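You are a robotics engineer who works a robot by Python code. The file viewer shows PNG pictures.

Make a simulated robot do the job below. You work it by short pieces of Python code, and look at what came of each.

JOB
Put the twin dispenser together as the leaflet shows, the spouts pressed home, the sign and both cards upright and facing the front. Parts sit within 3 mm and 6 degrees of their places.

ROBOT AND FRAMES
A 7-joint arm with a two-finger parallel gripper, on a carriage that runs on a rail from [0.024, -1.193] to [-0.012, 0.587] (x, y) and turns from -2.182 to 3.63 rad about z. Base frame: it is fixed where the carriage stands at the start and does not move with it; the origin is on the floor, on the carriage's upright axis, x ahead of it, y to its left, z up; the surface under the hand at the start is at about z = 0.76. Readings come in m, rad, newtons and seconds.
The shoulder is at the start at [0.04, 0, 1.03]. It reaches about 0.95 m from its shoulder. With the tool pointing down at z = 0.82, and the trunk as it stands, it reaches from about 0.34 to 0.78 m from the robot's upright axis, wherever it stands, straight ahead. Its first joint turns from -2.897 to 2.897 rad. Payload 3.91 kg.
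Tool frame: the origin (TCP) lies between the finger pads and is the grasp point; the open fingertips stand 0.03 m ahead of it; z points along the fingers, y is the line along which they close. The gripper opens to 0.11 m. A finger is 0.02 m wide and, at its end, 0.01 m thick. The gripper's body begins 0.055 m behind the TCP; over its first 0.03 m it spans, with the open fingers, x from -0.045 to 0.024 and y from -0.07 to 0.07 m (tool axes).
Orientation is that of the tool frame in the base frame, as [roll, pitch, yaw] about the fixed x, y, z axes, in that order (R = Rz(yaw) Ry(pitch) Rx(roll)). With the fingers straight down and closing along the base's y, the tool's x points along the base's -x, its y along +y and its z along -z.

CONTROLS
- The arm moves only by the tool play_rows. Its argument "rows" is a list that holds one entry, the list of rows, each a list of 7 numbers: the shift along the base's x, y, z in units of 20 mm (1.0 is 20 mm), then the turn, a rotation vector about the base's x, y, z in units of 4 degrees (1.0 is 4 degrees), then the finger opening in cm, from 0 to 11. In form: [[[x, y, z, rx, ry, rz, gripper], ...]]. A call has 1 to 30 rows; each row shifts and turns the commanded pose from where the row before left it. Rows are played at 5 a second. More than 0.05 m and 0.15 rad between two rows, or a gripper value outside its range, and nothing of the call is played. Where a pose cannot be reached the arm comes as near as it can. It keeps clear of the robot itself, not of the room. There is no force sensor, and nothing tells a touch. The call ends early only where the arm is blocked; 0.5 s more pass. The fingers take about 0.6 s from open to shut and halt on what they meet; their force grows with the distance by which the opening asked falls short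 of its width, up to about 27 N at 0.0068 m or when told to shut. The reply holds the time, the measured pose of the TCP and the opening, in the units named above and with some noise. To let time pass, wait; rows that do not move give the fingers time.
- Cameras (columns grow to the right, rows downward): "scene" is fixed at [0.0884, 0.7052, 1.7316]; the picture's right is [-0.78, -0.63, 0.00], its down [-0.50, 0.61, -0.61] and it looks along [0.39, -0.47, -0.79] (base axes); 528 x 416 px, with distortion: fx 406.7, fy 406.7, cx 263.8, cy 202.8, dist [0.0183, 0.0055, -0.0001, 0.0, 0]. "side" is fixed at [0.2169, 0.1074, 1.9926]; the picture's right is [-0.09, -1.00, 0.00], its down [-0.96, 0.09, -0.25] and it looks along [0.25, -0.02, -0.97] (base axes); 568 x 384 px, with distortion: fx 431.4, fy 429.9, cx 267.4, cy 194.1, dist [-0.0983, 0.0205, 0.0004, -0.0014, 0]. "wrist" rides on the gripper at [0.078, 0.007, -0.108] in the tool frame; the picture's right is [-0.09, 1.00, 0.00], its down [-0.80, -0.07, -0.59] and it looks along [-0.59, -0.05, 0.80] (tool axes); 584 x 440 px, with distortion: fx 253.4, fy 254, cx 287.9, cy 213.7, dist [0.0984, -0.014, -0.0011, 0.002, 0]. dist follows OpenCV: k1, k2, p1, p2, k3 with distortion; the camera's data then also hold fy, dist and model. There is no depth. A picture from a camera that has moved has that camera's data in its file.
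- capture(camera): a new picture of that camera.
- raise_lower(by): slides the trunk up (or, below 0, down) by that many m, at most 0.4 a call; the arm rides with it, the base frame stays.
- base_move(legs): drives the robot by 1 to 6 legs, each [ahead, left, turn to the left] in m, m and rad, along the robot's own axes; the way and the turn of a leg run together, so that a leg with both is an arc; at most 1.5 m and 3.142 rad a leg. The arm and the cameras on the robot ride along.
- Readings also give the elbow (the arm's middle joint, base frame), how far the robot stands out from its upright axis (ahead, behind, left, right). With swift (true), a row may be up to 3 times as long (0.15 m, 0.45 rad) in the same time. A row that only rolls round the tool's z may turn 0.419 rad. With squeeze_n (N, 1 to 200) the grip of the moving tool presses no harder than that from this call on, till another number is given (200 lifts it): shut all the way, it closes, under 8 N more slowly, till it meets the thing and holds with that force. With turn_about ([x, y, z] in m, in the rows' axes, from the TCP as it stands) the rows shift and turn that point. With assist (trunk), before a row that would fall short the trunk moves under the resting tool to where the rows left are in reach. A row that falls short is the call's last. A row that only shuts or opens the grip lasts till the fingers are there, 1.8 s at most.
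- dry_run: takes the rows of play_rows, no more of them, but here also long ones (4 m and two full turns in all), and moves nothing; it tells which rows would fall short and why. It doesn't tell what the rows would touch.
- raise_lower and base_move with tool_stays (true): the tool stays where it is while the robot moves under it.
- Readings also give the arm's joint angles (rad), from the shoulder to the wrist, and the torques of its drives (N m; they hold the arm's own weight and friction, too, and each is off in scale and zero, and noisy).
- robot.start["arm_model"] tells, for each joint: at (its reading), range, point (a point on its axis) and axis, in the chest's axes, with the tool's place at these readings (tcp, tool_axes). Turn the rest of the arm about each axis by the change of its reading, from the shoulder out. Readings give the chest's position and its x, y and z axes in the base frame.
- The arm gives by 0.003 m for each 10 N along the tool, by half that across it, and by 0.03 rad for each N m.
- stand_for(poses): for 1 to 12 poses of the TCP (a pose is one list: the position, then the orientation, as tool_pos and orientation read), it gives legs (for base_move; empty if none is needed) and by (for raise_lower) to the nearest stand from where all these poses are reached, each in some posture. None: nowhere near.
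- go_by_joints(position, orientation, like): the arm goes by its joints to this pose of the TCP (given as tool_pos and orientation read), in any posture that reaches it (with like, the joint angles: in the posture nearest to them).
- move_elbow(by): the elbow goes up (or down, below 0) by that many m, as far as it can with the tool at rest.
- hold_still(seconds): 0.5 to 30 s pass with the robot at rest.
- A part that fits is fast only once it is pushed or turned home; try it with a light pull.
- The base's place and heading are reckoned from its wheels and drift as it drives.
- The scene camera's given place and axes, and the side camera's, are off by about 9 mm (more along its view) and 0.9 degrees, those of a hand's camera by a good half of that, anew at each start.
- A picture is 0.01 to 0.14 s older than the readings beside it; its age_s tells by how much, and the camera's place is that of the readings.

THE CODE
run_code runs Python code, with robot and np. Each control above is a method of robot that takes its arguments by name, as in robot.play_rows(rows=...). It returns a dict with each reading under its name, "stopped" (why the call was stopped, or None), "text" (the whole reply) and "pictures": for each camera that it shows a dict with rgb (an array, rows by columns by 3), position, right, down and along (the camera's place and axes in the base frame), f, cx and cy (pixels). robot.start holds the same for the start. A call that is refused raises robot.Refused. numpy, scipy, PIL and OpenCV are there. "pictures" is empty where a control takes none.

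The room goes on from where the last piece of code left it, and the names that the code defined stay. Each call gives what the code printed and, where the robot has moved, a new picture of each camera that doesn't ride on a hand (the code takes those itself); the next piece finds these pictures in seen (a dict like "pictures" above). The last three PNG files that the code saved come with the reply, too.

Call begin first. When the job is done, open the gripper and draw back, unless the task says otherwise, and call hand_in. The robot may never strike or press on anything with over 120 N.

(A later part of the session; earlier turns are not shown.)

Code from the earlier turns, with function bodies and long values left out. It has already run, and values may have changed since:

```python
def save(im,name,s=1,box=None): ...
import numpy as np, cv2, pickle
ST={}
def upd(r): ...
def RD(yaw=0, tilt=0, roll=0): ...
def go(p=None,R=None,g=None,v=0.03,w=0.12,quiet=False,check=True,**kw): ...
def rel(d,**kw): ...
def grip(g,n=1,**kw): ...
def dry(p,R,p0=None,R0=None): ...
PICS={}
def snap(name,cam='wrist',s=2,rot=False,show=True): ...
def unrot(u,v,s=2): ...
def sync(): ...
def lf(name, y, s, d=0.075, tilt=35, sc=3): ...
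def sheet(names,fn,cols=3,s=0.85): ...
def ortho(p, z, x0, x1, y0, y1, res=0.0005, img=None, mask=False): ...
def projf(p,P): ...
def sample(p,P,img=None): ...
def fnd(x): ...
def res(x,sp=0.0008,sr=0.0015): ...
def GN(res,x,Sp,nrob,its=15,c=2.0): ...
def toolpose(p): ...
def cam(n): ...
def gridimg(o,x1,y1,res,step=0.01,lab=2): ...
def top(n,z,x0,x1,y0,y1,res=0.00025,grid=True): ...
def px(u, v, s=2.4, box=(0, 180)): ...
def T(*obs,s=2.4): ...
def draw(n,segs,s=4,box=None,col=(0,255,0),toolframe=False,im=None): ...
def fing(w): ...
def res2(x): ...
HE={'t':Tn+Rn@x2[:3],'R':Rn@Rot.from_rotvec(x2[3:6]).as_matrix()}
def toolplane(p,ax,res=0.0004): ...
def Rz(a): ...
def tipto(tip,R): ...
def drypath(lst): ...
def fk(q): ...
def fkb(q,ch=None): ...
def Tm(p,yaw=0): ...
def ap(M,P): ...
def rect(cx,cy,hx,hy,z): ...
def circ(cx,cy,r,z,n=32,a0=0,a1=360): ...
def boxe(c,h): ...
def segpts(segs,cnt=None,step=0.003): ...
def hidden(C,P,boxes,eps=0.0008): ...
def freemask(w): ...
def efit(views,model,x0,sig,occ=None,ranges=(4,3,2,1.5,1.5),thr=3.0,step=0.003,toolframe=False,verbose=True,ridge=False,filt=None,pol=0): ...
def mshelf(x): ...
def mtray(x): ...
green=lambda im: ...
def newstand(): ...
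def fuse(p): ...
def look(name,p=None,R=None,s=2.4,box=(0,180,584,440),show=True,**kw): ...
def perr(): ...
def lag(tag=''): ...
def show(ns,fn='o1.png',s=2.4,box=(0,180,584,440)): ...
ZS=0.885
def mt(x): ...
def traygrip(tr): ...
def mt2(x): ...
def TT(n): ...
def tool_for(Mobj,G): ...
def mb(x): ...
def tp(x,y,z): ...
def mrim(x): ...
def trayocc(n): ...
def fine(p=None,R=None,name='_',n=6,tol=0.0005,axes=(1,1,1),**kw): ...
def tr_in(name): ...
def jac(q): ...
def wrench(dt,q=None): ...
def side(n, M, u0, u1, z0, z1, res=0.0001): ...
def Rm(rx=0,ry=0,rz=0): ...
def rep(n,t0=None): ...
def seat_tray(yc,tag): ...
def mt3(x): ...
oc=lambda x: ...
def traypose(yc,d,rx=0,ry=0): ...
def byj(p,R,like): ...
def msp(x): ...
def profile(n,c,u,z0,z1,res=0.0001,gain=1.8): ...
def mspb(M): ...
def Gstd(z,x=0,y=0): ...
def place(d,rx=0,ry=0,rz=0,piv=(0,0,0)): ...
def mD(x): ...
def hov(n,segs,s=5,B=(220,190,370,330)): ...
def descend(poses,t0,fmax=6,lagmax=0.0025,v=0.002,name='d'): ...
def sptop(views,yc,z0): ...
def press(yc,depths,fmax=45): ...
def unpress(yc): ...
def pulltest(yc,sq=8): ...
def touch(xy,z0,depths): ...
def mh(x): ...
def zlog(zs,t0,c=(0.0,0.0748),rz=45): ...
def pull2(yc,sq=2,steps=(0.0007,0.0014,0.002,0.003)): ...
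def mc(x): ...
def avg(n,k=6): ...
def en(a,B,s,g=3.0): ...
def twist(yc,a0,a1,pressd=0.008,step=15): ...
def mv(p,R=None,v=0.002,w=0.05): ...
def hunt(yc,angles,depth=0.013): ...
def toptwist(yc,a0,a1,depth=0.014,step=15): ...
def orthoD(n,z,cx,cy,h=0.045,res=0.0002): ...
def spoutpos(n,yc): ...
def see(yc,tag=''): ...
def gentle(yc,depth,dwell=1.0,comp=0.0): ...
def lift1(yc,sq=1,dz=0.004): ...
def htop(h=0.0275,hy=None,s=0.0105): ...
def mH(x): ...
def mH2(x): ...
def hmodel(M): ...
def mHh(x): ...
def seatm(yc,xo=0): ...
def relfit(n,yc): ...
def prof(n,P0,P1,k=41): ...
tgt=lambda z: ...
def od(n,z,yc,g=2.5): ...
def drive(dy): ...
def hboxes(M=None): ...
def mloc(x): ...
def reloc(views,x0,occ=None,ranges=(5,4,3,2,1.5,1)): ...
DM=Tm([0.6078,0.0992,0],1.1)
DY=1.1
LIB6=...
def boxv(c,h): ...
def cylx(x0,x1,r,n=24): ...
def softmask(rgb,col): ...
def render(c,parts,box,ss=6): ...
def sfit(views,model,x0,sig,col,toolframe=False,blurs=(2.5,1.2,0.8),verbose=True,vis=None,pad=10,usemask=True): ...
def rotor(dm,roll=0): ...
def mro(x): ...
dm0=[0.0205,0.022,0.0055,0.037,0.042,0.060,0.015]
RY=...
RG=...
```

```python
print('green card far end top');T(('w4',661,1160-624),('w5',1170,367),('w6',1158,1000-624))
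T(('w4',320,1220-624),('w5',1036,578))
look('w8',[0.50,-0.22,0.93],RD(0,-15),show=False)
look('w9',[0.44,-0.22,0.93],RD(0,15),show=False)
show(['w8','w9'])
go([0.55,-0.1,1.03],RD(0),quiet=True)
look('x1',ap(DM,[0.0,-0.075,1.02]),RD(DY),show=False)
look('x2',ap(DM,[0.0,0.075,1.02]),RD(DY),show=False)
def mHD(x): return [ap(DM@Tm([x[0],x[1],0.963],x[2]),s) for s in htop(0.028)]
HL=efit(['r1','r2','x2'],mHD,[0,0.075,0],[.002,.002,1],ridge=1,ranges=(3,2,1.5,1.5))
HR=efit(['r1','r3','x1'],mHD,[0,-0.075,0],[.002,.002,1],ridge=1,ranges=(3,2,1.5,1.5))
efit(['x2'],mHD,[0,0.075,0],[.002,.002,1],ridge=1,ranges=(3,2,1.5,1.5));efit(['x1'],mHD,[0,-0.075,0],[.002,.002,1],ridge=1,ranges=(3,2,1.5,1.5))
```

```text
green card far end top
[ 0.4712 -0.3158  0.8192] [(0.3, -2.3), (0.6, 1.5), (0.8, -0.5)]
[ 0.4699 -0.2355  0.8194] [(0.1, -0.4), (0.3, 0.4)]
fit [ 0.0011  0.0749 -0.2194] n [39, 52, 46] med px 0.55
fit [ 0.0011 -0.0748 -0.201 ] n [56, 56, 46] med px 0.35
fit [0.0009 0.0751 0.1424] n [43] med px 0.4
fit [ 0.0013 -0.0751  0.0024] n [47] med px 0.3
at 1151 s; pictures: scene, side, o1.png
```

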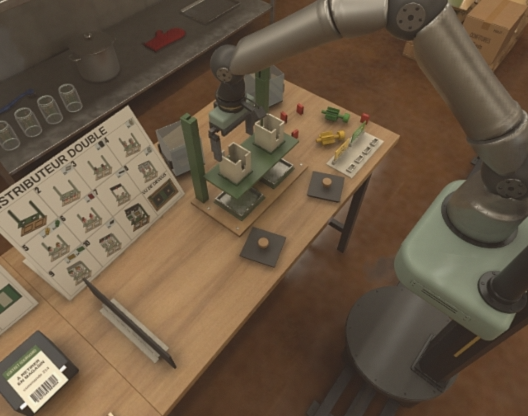

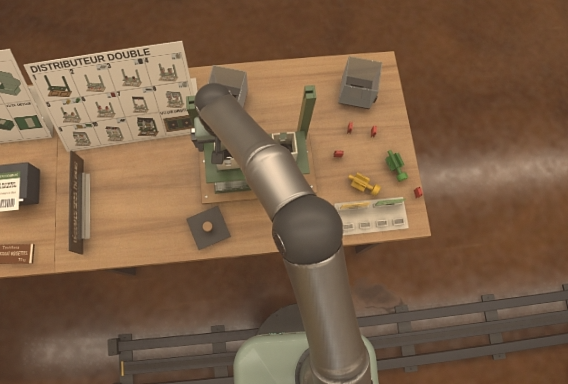

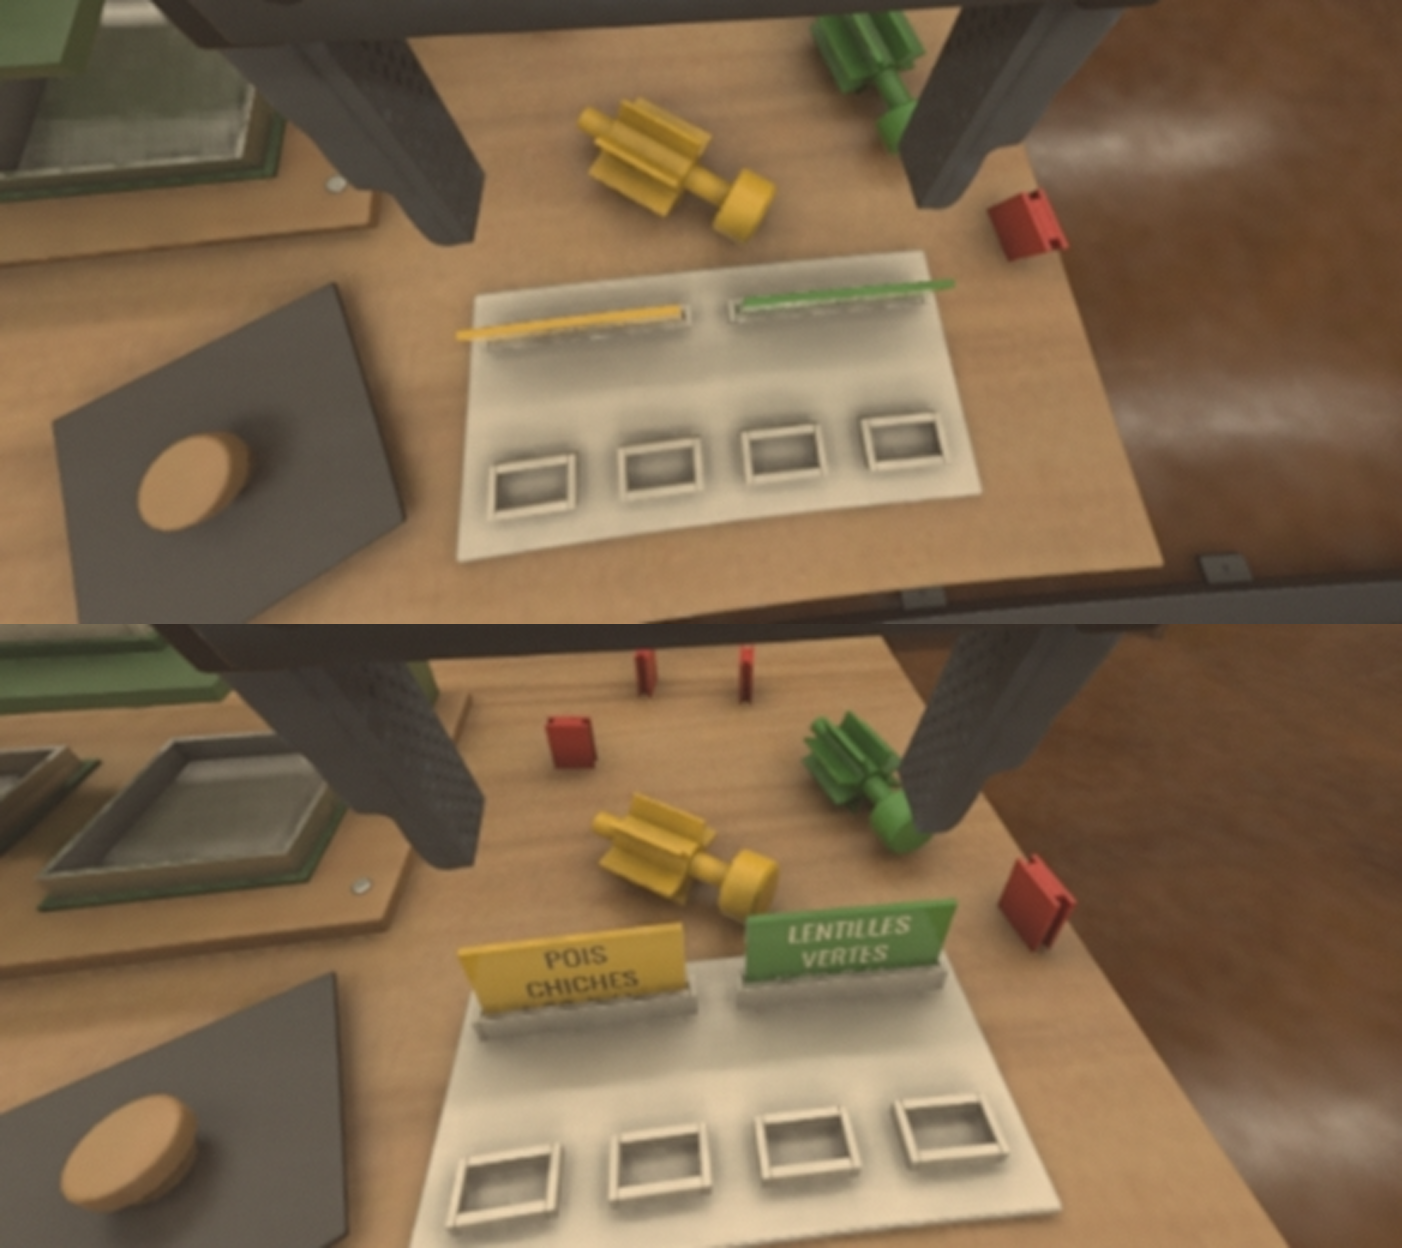

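```python
def pickrotor(RR,col,op=0.046):
    M=Tm([RR[0],RR[1],RR[2]],RR[3]);kn=ap(M,[-0.051,0,0]);R=RD(RR[3])
    go([kn[0],kn[1],0.95],R,g=op,quiet=True)
    fine([kn[0],kn[1],0.86],R,'g1',tol=0.001,v=0.02)
    def m(x): return [ap(Tm([x[0],x[1],RR[2]],x[2]),p) for p in rotor(RR[5:])]
    x=sfit(['g1'],m,[RR[0],RR[1],RR[3]],[.002,.002,2],col)
    x=(x+[RR[0],RR[1],RR[3]])/2;M=Tm([x[0],x[1],RR[2]],x[2]);kn=ap(M,[-0.051,0,0]);R=RD(x[2])
    fine([kn[0],kn[1],0.815],R,'g2',v=0.01)
    look('g2',[kn[0],kn[1],RR[2]-0.012+0.03],R,show=False,v=0.005);lag()
    grip(0.0,1,squeeze_n=22);look('g3',show=False);lag()
    rel([0,0,0.05],v=0.01,quiet=True);look('g4',show=False)
    G0=Gstd(PICS['g3']['TP'][2]-RR[2],-0.051,0)
    def mh(x): return [ap(G0@Tm([-0.051,0,0])@Tm(x[:3],x[3])@Rm(0,x[4],0)@Tm([0.051,0,0]),p) for p in rotor(RR[5:])]
    h=sfit(['g4'],mh,[0]*5,[.001,.0005,.0005,1,1],col,toolframe=True,vis='o1.png')
    save(hov('g4',[[ap(TT('g4')@G0,s) for s in rotedges()]],4,(200,150,390,330)),'o2.png')
    return G0,h
def rotedges():
    a=np.linspace(0,2*np.pi,25)
    ring=lambda x,r:np.c_[np.full(25,x),r*np.cos(a),r*np.sin(a)]
    return [ring(-0.0595,0.015),ring(-0.0425,0.015),ring(0.037,0.0055),[(-0.0425,0.0055,0),(0.037,0.0055,0)],[(-0.0425,-0.0055,0),(0.037,-0.0055,0)],rect(0,0,0.0205,0.022,0)]
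go([0.55,-0.1,1.03],RD(0),quiet=True)
G0,h=pickrotor(RG,'g')
```

```text
fine g1 [ 0.5478 -0.3282  0.8599] off mm [ 0.4  0.2 -0.1] deg [-0.08 -0.12  0.16] it 1 w 0.0457
sfit [ 0.5974 -0.3134 16.6644] views 1 rms 0.153
fine g2 [ 0.548  -0.3286  0.8154] off mm [-0.  -0.4  0.4] deg [-0.08 -0.09 -0.18] it 3 w 0.0457
 at [ 0.5466 -0.3283  0.7997] off mm [-1.4 -0.1  0.1] deg [-0.1  -0.06 -0.11] w 0.0457 tau [ -0.06 -24.34   1.27  -5.13   0.01   0.04   0.04]
grip -> 0.0306
 at [ 0.5465 -0.3284  0.7997] off mm [-1.4 -0.2  0.1] deg [-0.11 -0.06 -0.12] w 0.0306 tau [ -0.23 -23.84   1.03  -5.     0.04   0.08   0.05]
sfit [ 0.0011  0.0012 -0.0013 -4.6571 -8.8093] views 1 rms 0.149
at 1168 s; pictures: scene, side, o1.png, o2.png
```

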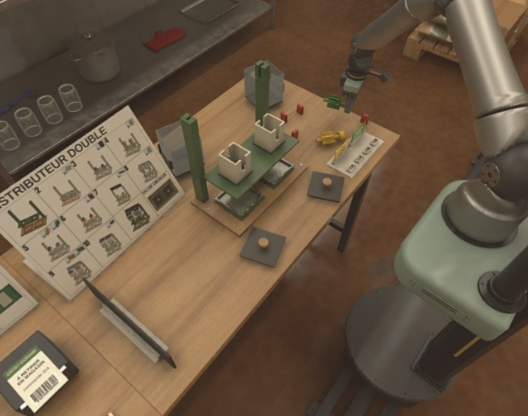

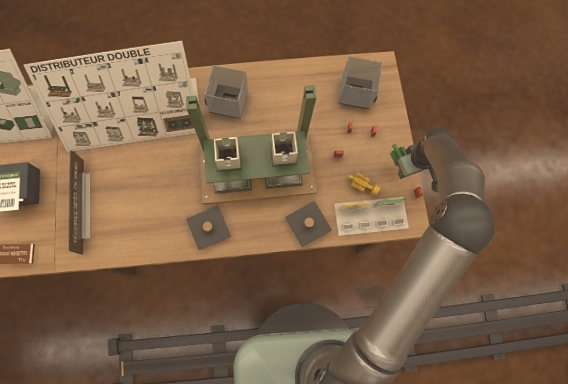

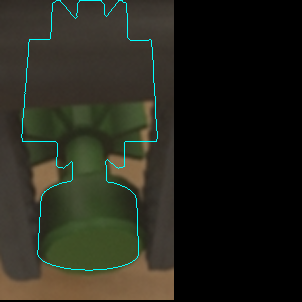

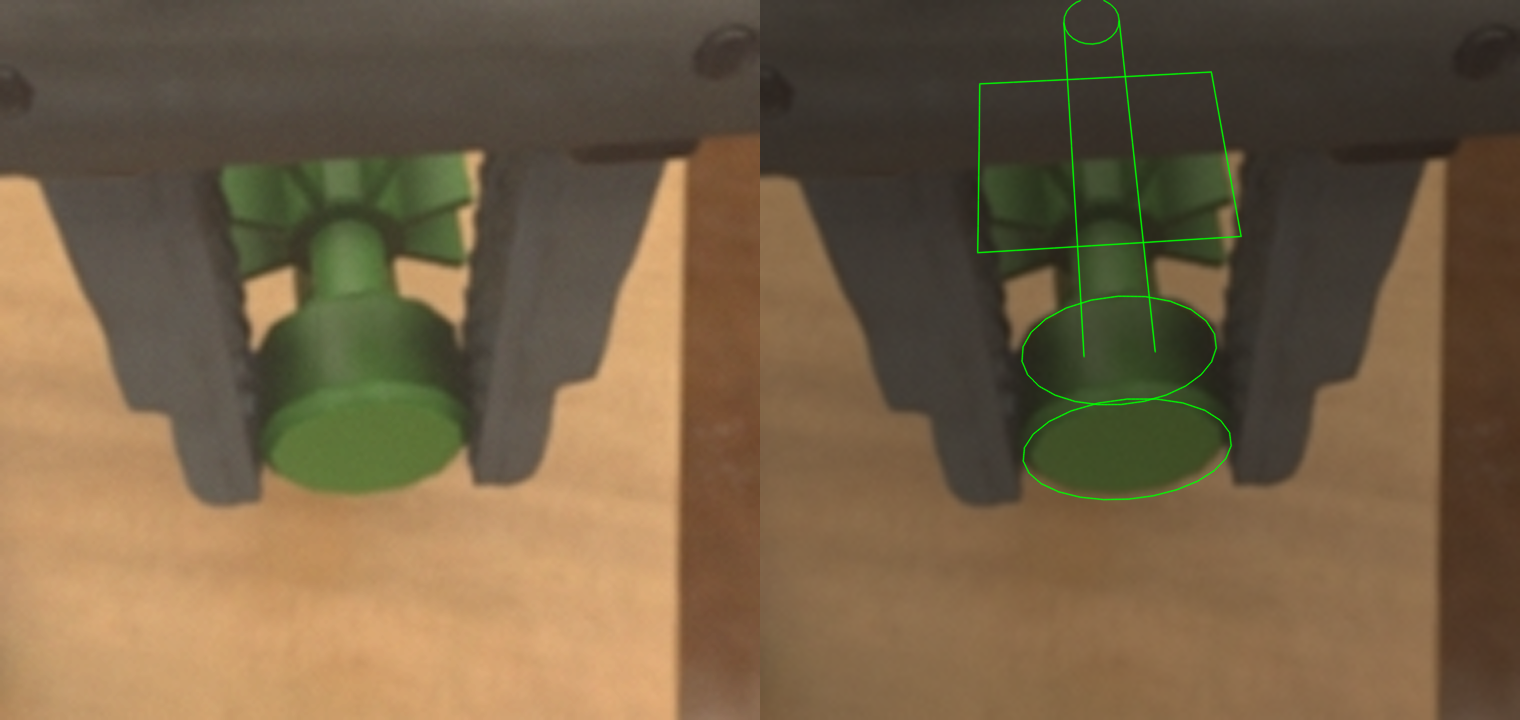

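```python
Bq=(245,180,335,285)
def trio(ns,B,s=5.5,g=1.5): return np.hstack([np.clip(draw(n,[],s,B)*g,0,255).astype(np.uint8) for n in ns])
save(trio(['g2','g3','g4'],Bq),'o1.png')
def shift(n1,n2,B):
    a=PICS[n1]['rgb'][::-1,::-1].astype(np.float32);b=PICS[n2]['rgb'][::-1,::-1].astype(np.float32)
    t=cv2.resize(np.ascontiguousarray(a[B[1]:B[3],B[0]:B[2]]),None,fx=8,fy=8,interpolation=cv2.INTER_CUBIC);s=cv2.resize(np.ascontiguousarray(b[B[1]-4:B[3]+4,B[0]-4:B[2]+4]),None,fx=8,fy=8,interpolation=cv2.INTER_CUBIC)
    m=cv2.matchTemplate(s,t,cv2.TM_CCOEFF_NORMED);_,v,_,l=cv2.minMaxLoc(m);return (np.array(l)-32)/8,round(v,3)
print(shift('g2','g3',(272,196,302,212)),shift('g3','g4',(272,196,302,212)))
print(shift('g2','g3',(275,238,305,258)),shift('g3','g4',(275,238,305,258)))
```

```text
(array([ 0.375, -0.25 ]), 0.987) (array([ 0.   , -0.125]), 0.987)
(array([ 2.25 , -0.125]), 0.884) (array([0.125, 0.   ]), 0.954)
at 1168 s; pictures: o1.png
```

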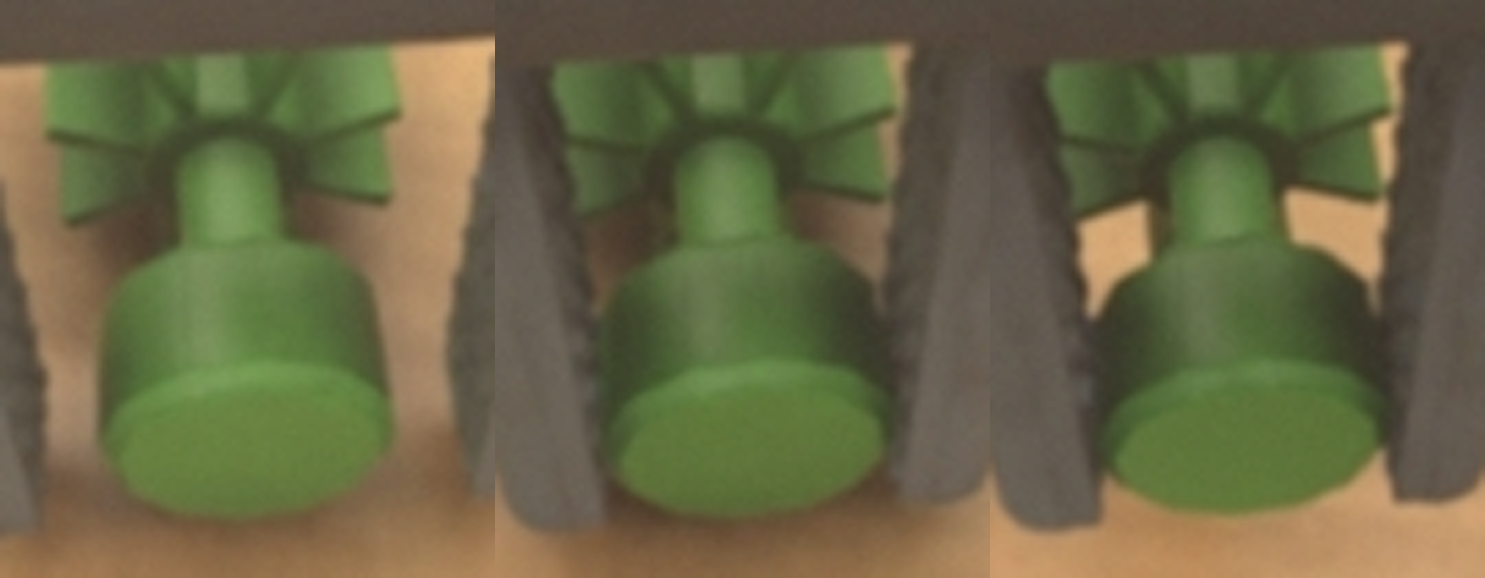

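```python
import os
import inspect
print(list(PICS.keys()))
print(sorted(os.listdir('/workdir/pics'))[-5:], [f for f in os.listdir('.') if f.endswith('.png')][:200])
print(G0, RY, ST['cp'])
go([ST['cp'][0],ST['cp'][1],1.05],v=0.02)
look('r0')
```

```text
['a', 'b', 'c', 'd', 'e', 'f', 'g', 'h', 'i', 'l1', 'l2', 'l3', 'm1', 'm2', 'm3', 'c0', 'c1', 'c2', 'c3', 'c4', 'c5', 'c6', 'c7', 'c8', 'c9', 'c10', 'c11', 'c12', 'c13', 'c14', 'c15', 'f0', 'f1', 'f2', 't1', 't2', 't3', 'a1', 'a2', 'a3', 'a4', 'a5', 'a6', 'a7', '_', 'a8', 'a9', 'a10', 'a11', 'a12', 'a13', 'b1', 'b2', 'b3', 'b4', 'b5', 'tray1held', 's1', 's2', 's3', 's4', 's5', 's6', 's7', 's8', 's9', 's10', 'p0', 'p1', 'p2', 'q0', 'q1', 'q2', 'q3', 'q4', 'q5', 's11', 's12', 'u1', 'v', 'h1', 'h2', 'h3', 'h4', 'k1', 'k2', 'k3', 'k4', 'k5', 'k6', 'k7', 'k8', 'k9', 'r1', 'r2', 'r3', 'w1', 'w2', 'w3', 'w4', 'w5', 'w6', 'w7', 'w8', 'w9', 'x1', 'x2', 'g1', 'g2', 'g3', 'g4']
[] ['l1.png', 'o3.png', 'mask.png', 'm2.png', 'l2.png', 'a.png', 'l3.png', 'g.png', 'c.png', 's.png', 'h.png', 'i.png', 'w.png', 'm1.png', 'o1.png', 'd.png', 'e.png', 'sh.png', 'o2.png', 'm3.png', 'fing.png', 'f.png', 'b.png']
[[-1.      0.      0.     -0.051 ]
 [ 0.      1.      0.      0.    ]
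 [ 0.      0.     -1.      0.0181]
 [ 0.      0.      0.      1.    ]] [ 0.5423 -0.201   0.7804 56.566   1.541   0.02    0.0212  0.0055  0.0377  0.0429  0.0588  0.0145] [ 0.548  -0.3282  0.8496]
 pos [ 0.5462 -0.3306  1.0505] err mm [-1.8 -2.4  0.5] deg [-0.1 -0.  -0.2] w 0.0306 q [ 0.66  0.65  0.21  1.47 -0.15  1.03 -0.72] stop None
at 1171 s; pictures: scene, side, r0.png
```

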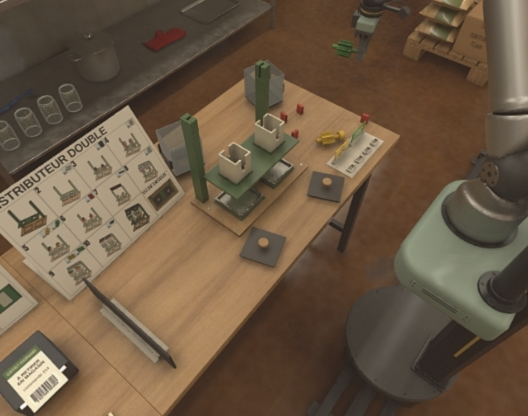

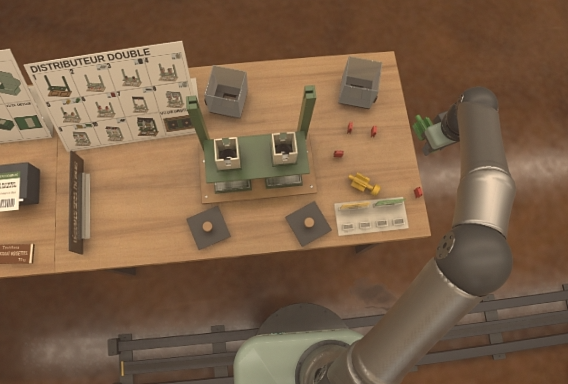

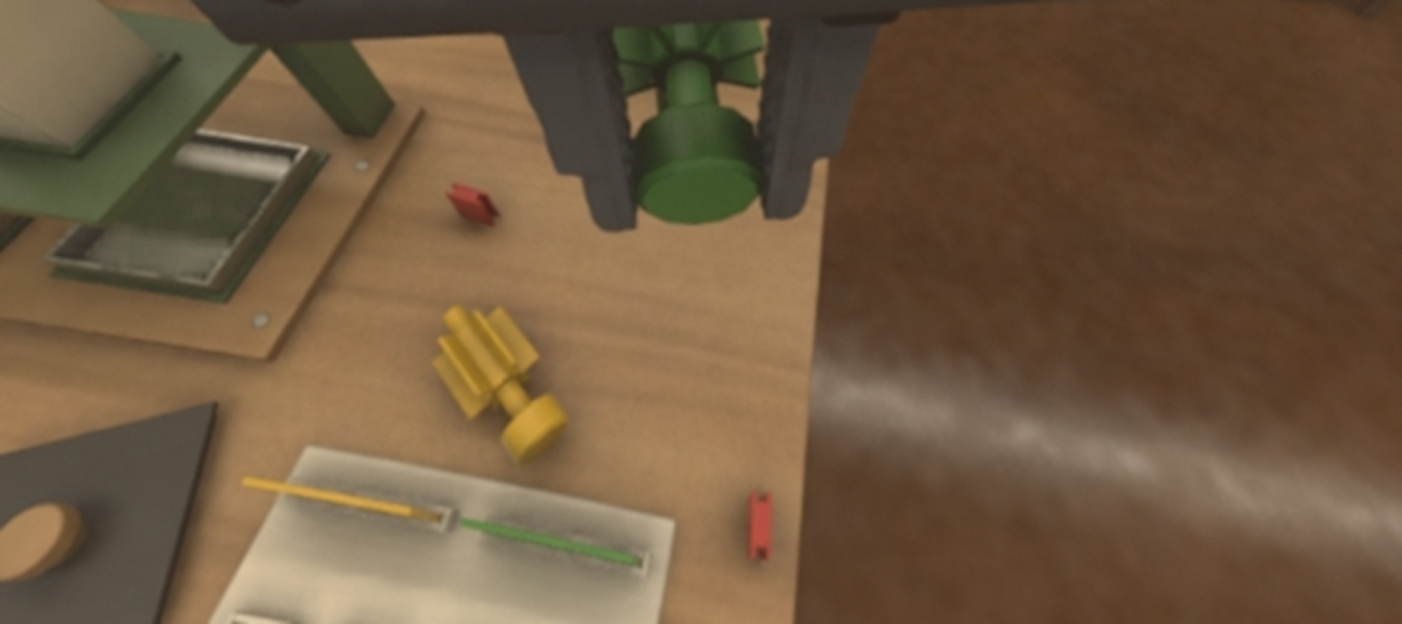

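```python
print(os.getcwd())
for i,n in enumerate(['m1','m2','m3']):
    save(PICS[n]['rgb'][::-1,::-1],'o%d.png'%(i+1),2.4)
```

```text
/workdir/runs/start0
at 1171 s; pictures: o1.png, o2.png, o3.png
```

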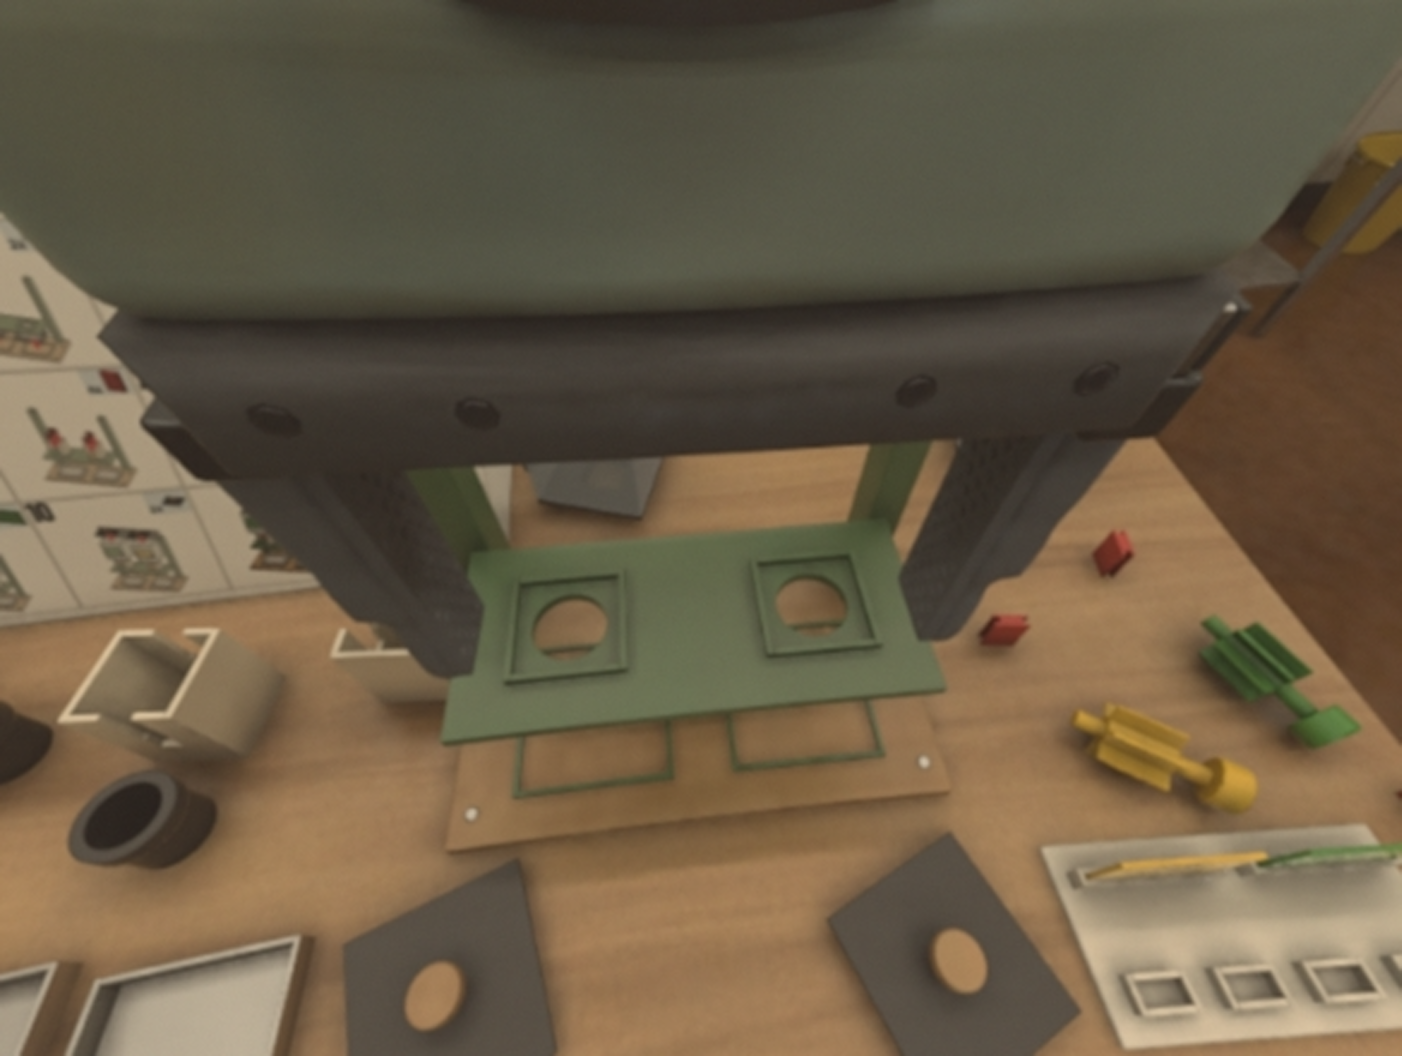

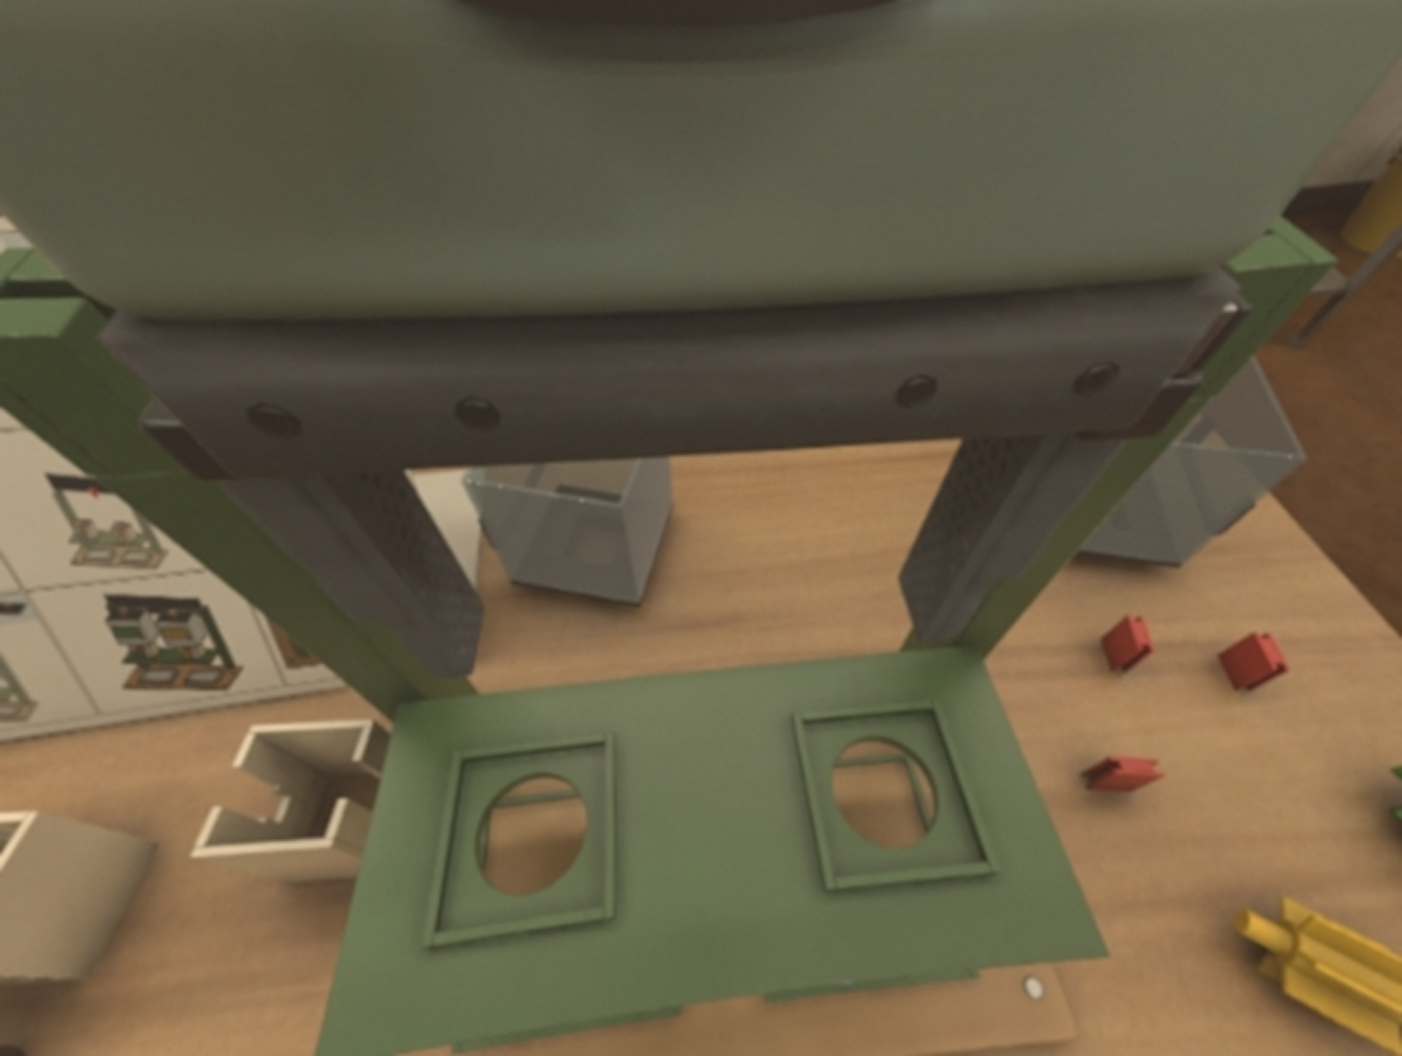

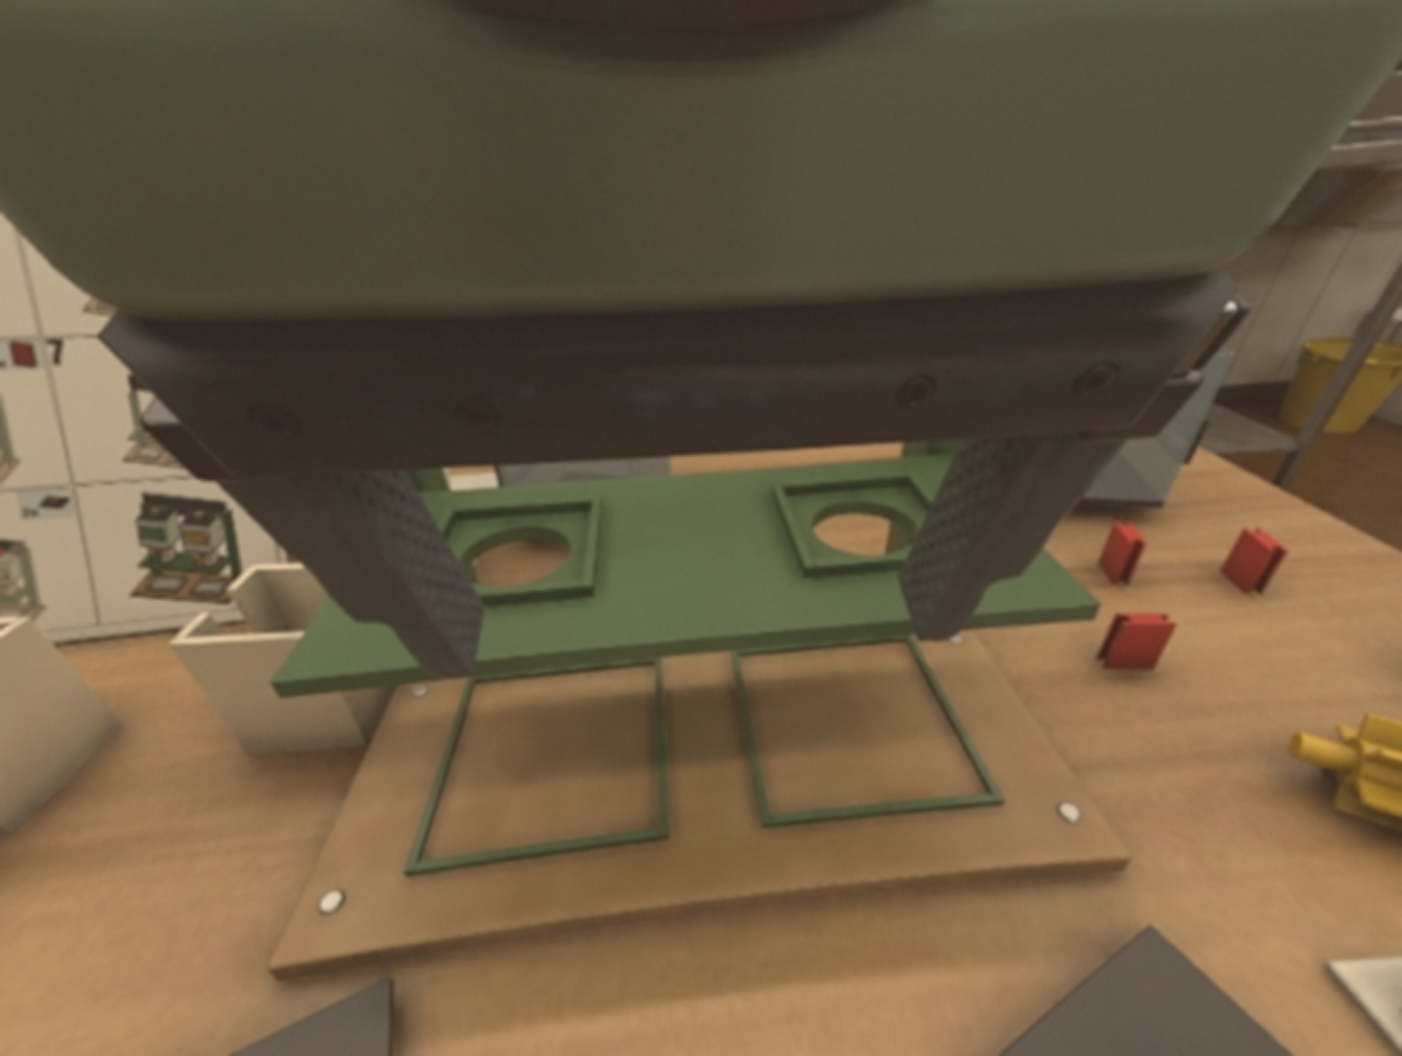

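```python
for i,n in enumerate(['l1','l2','l3']):
    save(PICS[n]['rgb'][::-1,::-1],'o%d.png'%(i+1),2.6,(0,170,584,440))
```

```text
at 1171 s; pictures: o1.png, o2.png, o3.png
```

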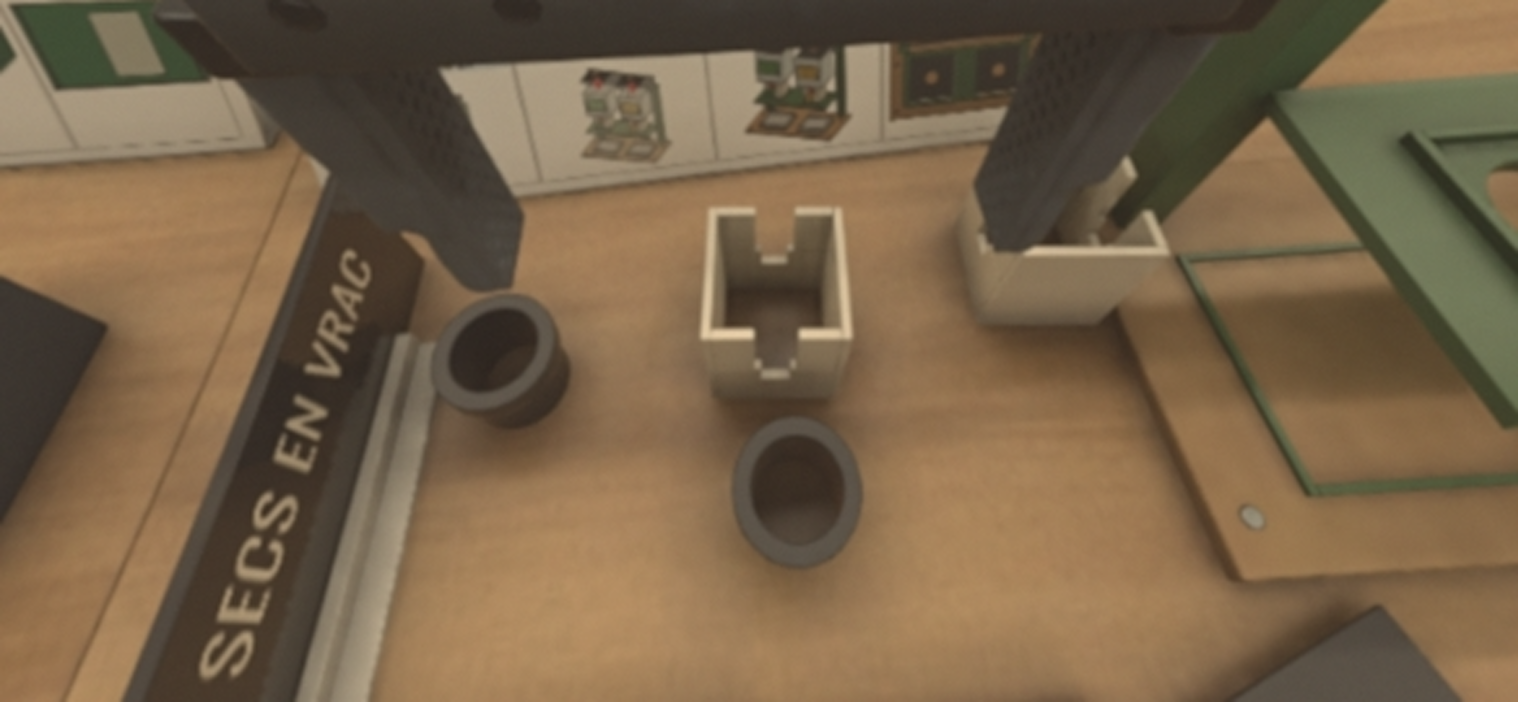

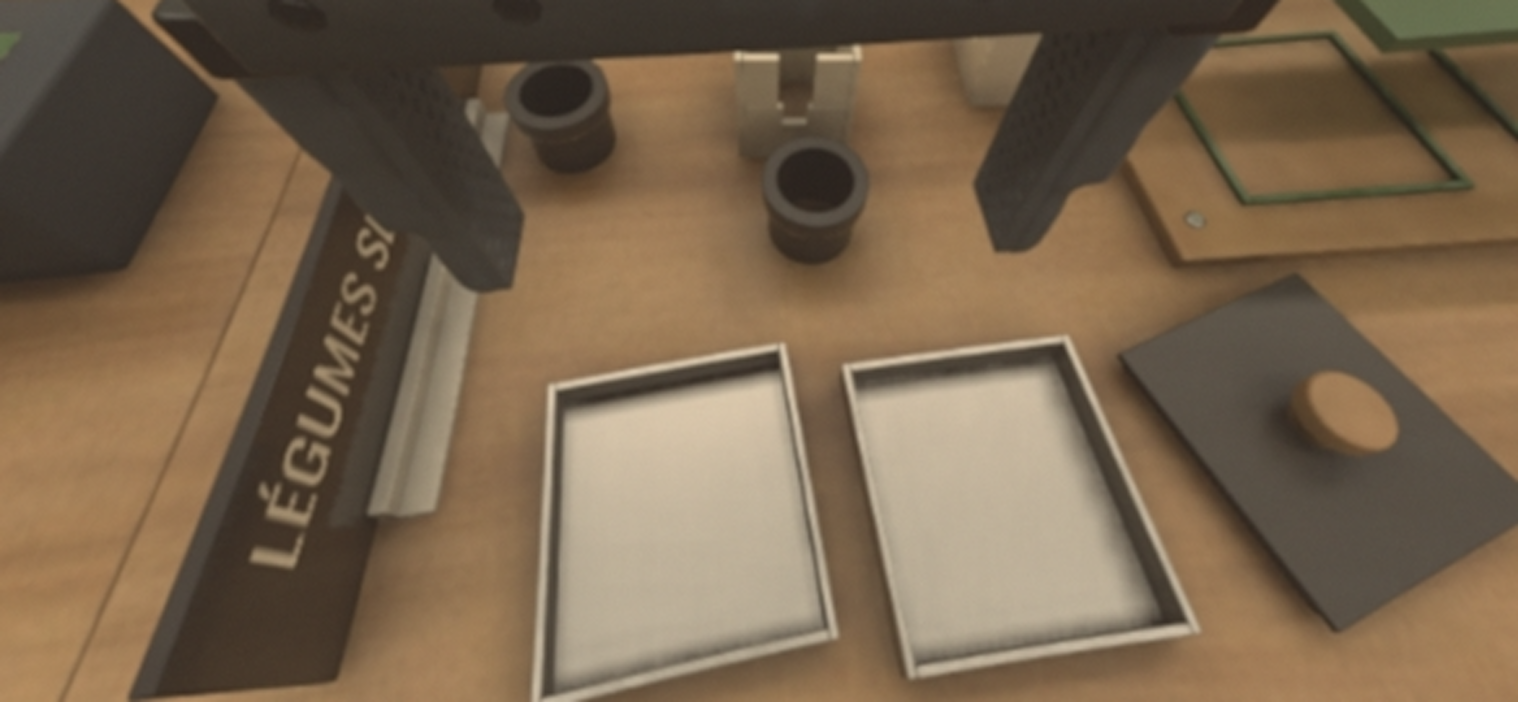

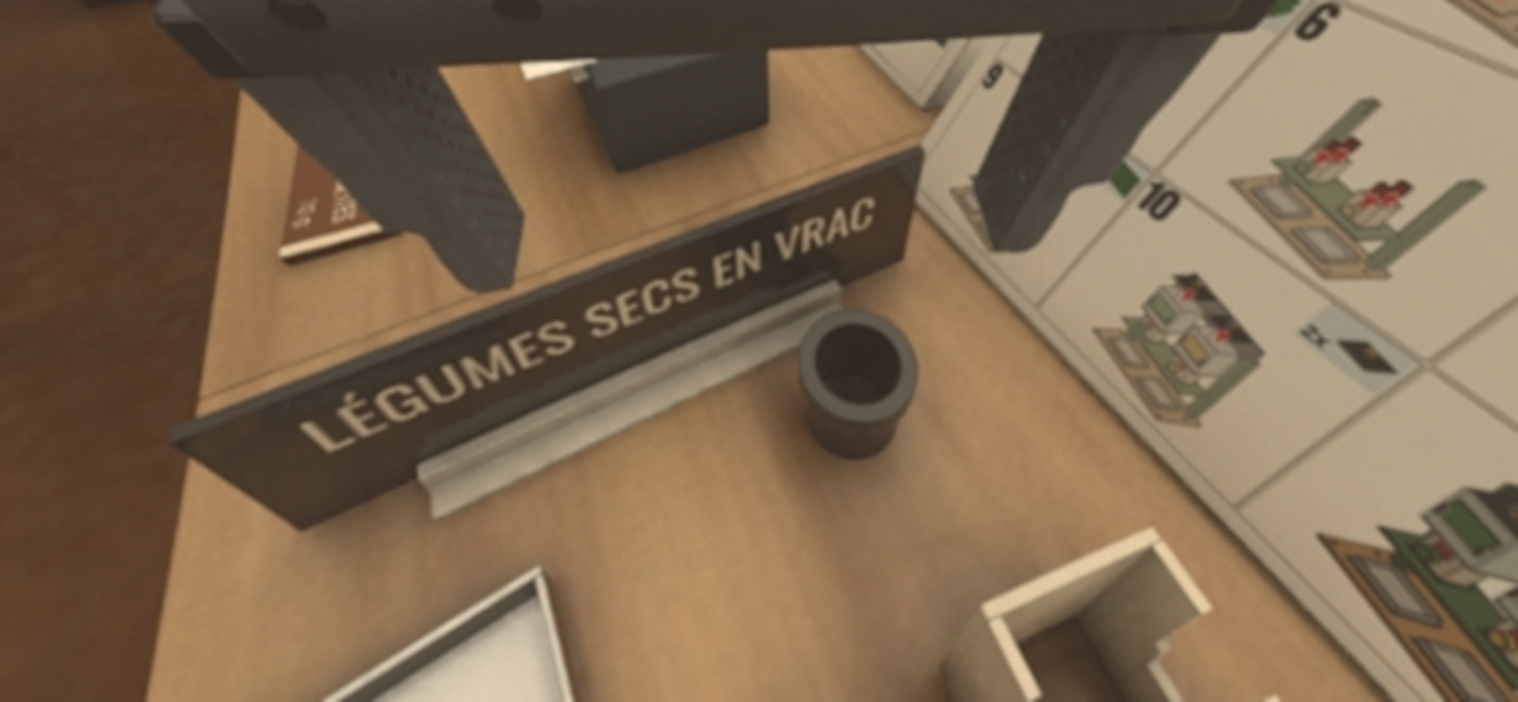

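```python
G=Gstd(0.0181,-0.0524,0.0003)
p,R=place([0.001,0.075,1.04]);print(p)
go([0.50,p[1],1.06],R,quiet=True)
fine(*place([0.001,0.075,1.0]),'r1',tol=0.0007,v=0.015)
rep('r1')
HLm=DM@Tm([0.001,0.075,ZS])
save(hov('r1',[hmodel(HLm),[ap(TT('r1')@G,s) for s in rotedges()]],4,(200,170,390,380)),'o1.png')
```

```text
[0.555  0.1729 1.0581]
fine r1 [0.5551 0.1728 1.0184] off mm [ 0.1 -0.1  0.3] deg [-0.14  0.25 -0.01] it 1 w 0.0305
r1 [   1.1   74.8 1000.1] [-0.14  0.25 -0.01] F
at 1178 s; pictures: scene, side, o1.png
```

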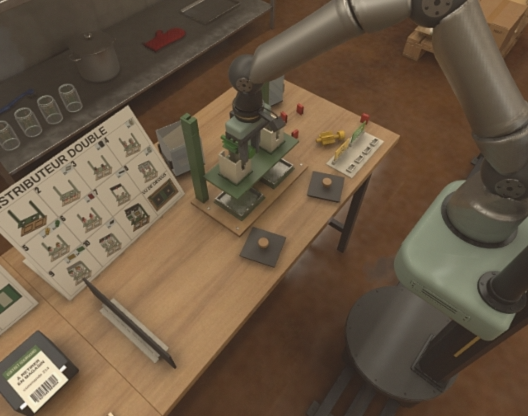

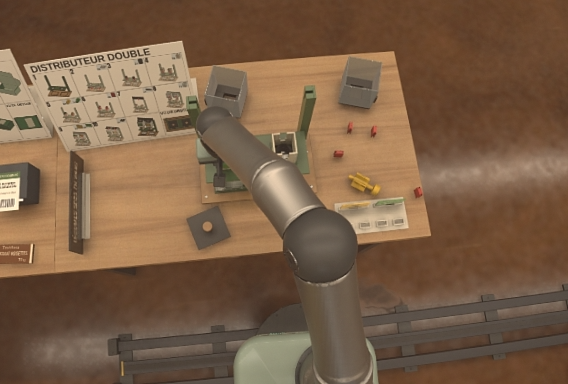

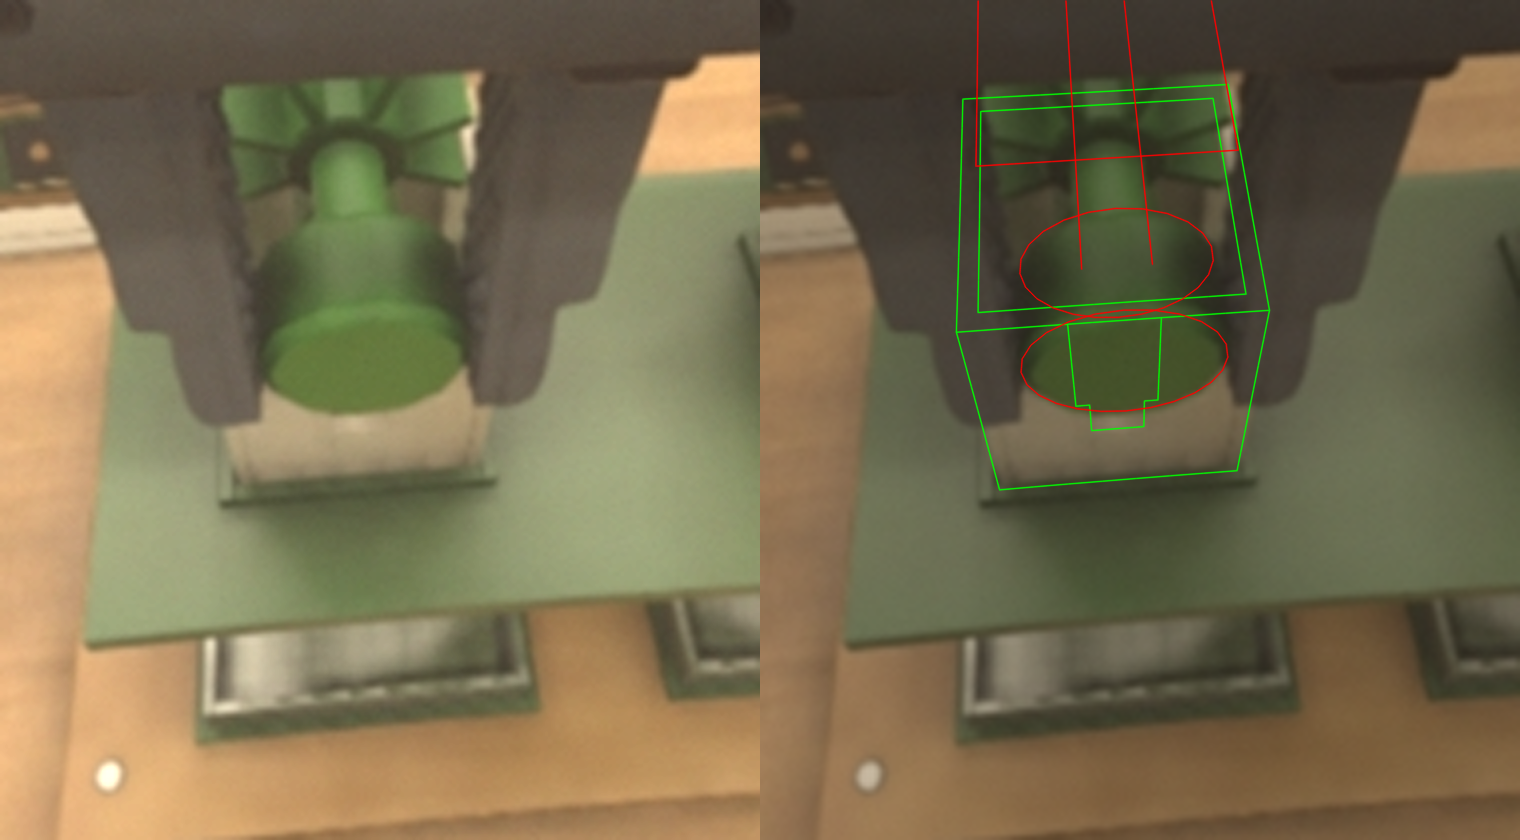

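```python
t0=ST['tau'].copy()
ok=descend([place([0.001,0.075,z]) for z in (0.99,0.982,0.974,0.966,0.956,0.946,0.938)],t0,v=0.004,name='r2')
save(hov('r2',[hmodel(HLm),[ap(TT('r2')@G,s) for s in rotedges()]],4,(200,170,390,380)),'o1.png')
```

```text
r2 [  0.3  75.5 989.5] [-0.12  0.18 -0.02] F [ 0.63 -0.2  -0.35  0.02  0.09  0.01]
r2 [  0.8  75.6 981.6] [-0.19  0.21  0.01] F [-0.29 -0.38 -0.14  0.05 -0.11 -0.02]
r2 [  0.8  76.  973.8] [-0.14  0.26  0.01] F [ 0.45 -0.47 -0.73  0.13  0.07  0.02]
r2 [  0.9  74.9 965.8] [-0.16  0.25 -0.03] F [ 1.43  0.16 -0.47 -0.03  0.26  0.03]
r2 [  0.8  75.4 957.1] [-0.18  0.21 -0.03] F [ 2.5   0.5  -1.29 -0.11  0.47 -0.  ]
r2 [  1.7  75.7 946.8] [-0.18  0.26 -0.01] F [ 2.29  0.68 -1.38 -0.18  0.37 -0.02]
r2 [  0.6  74.9 939.5] [-0.14  0.19 -0.02] F [ 3.31  0.71 -1.61 -0.18  0.67 -0.01]
at 1187 s; pictures: scene, side, o1.png
```

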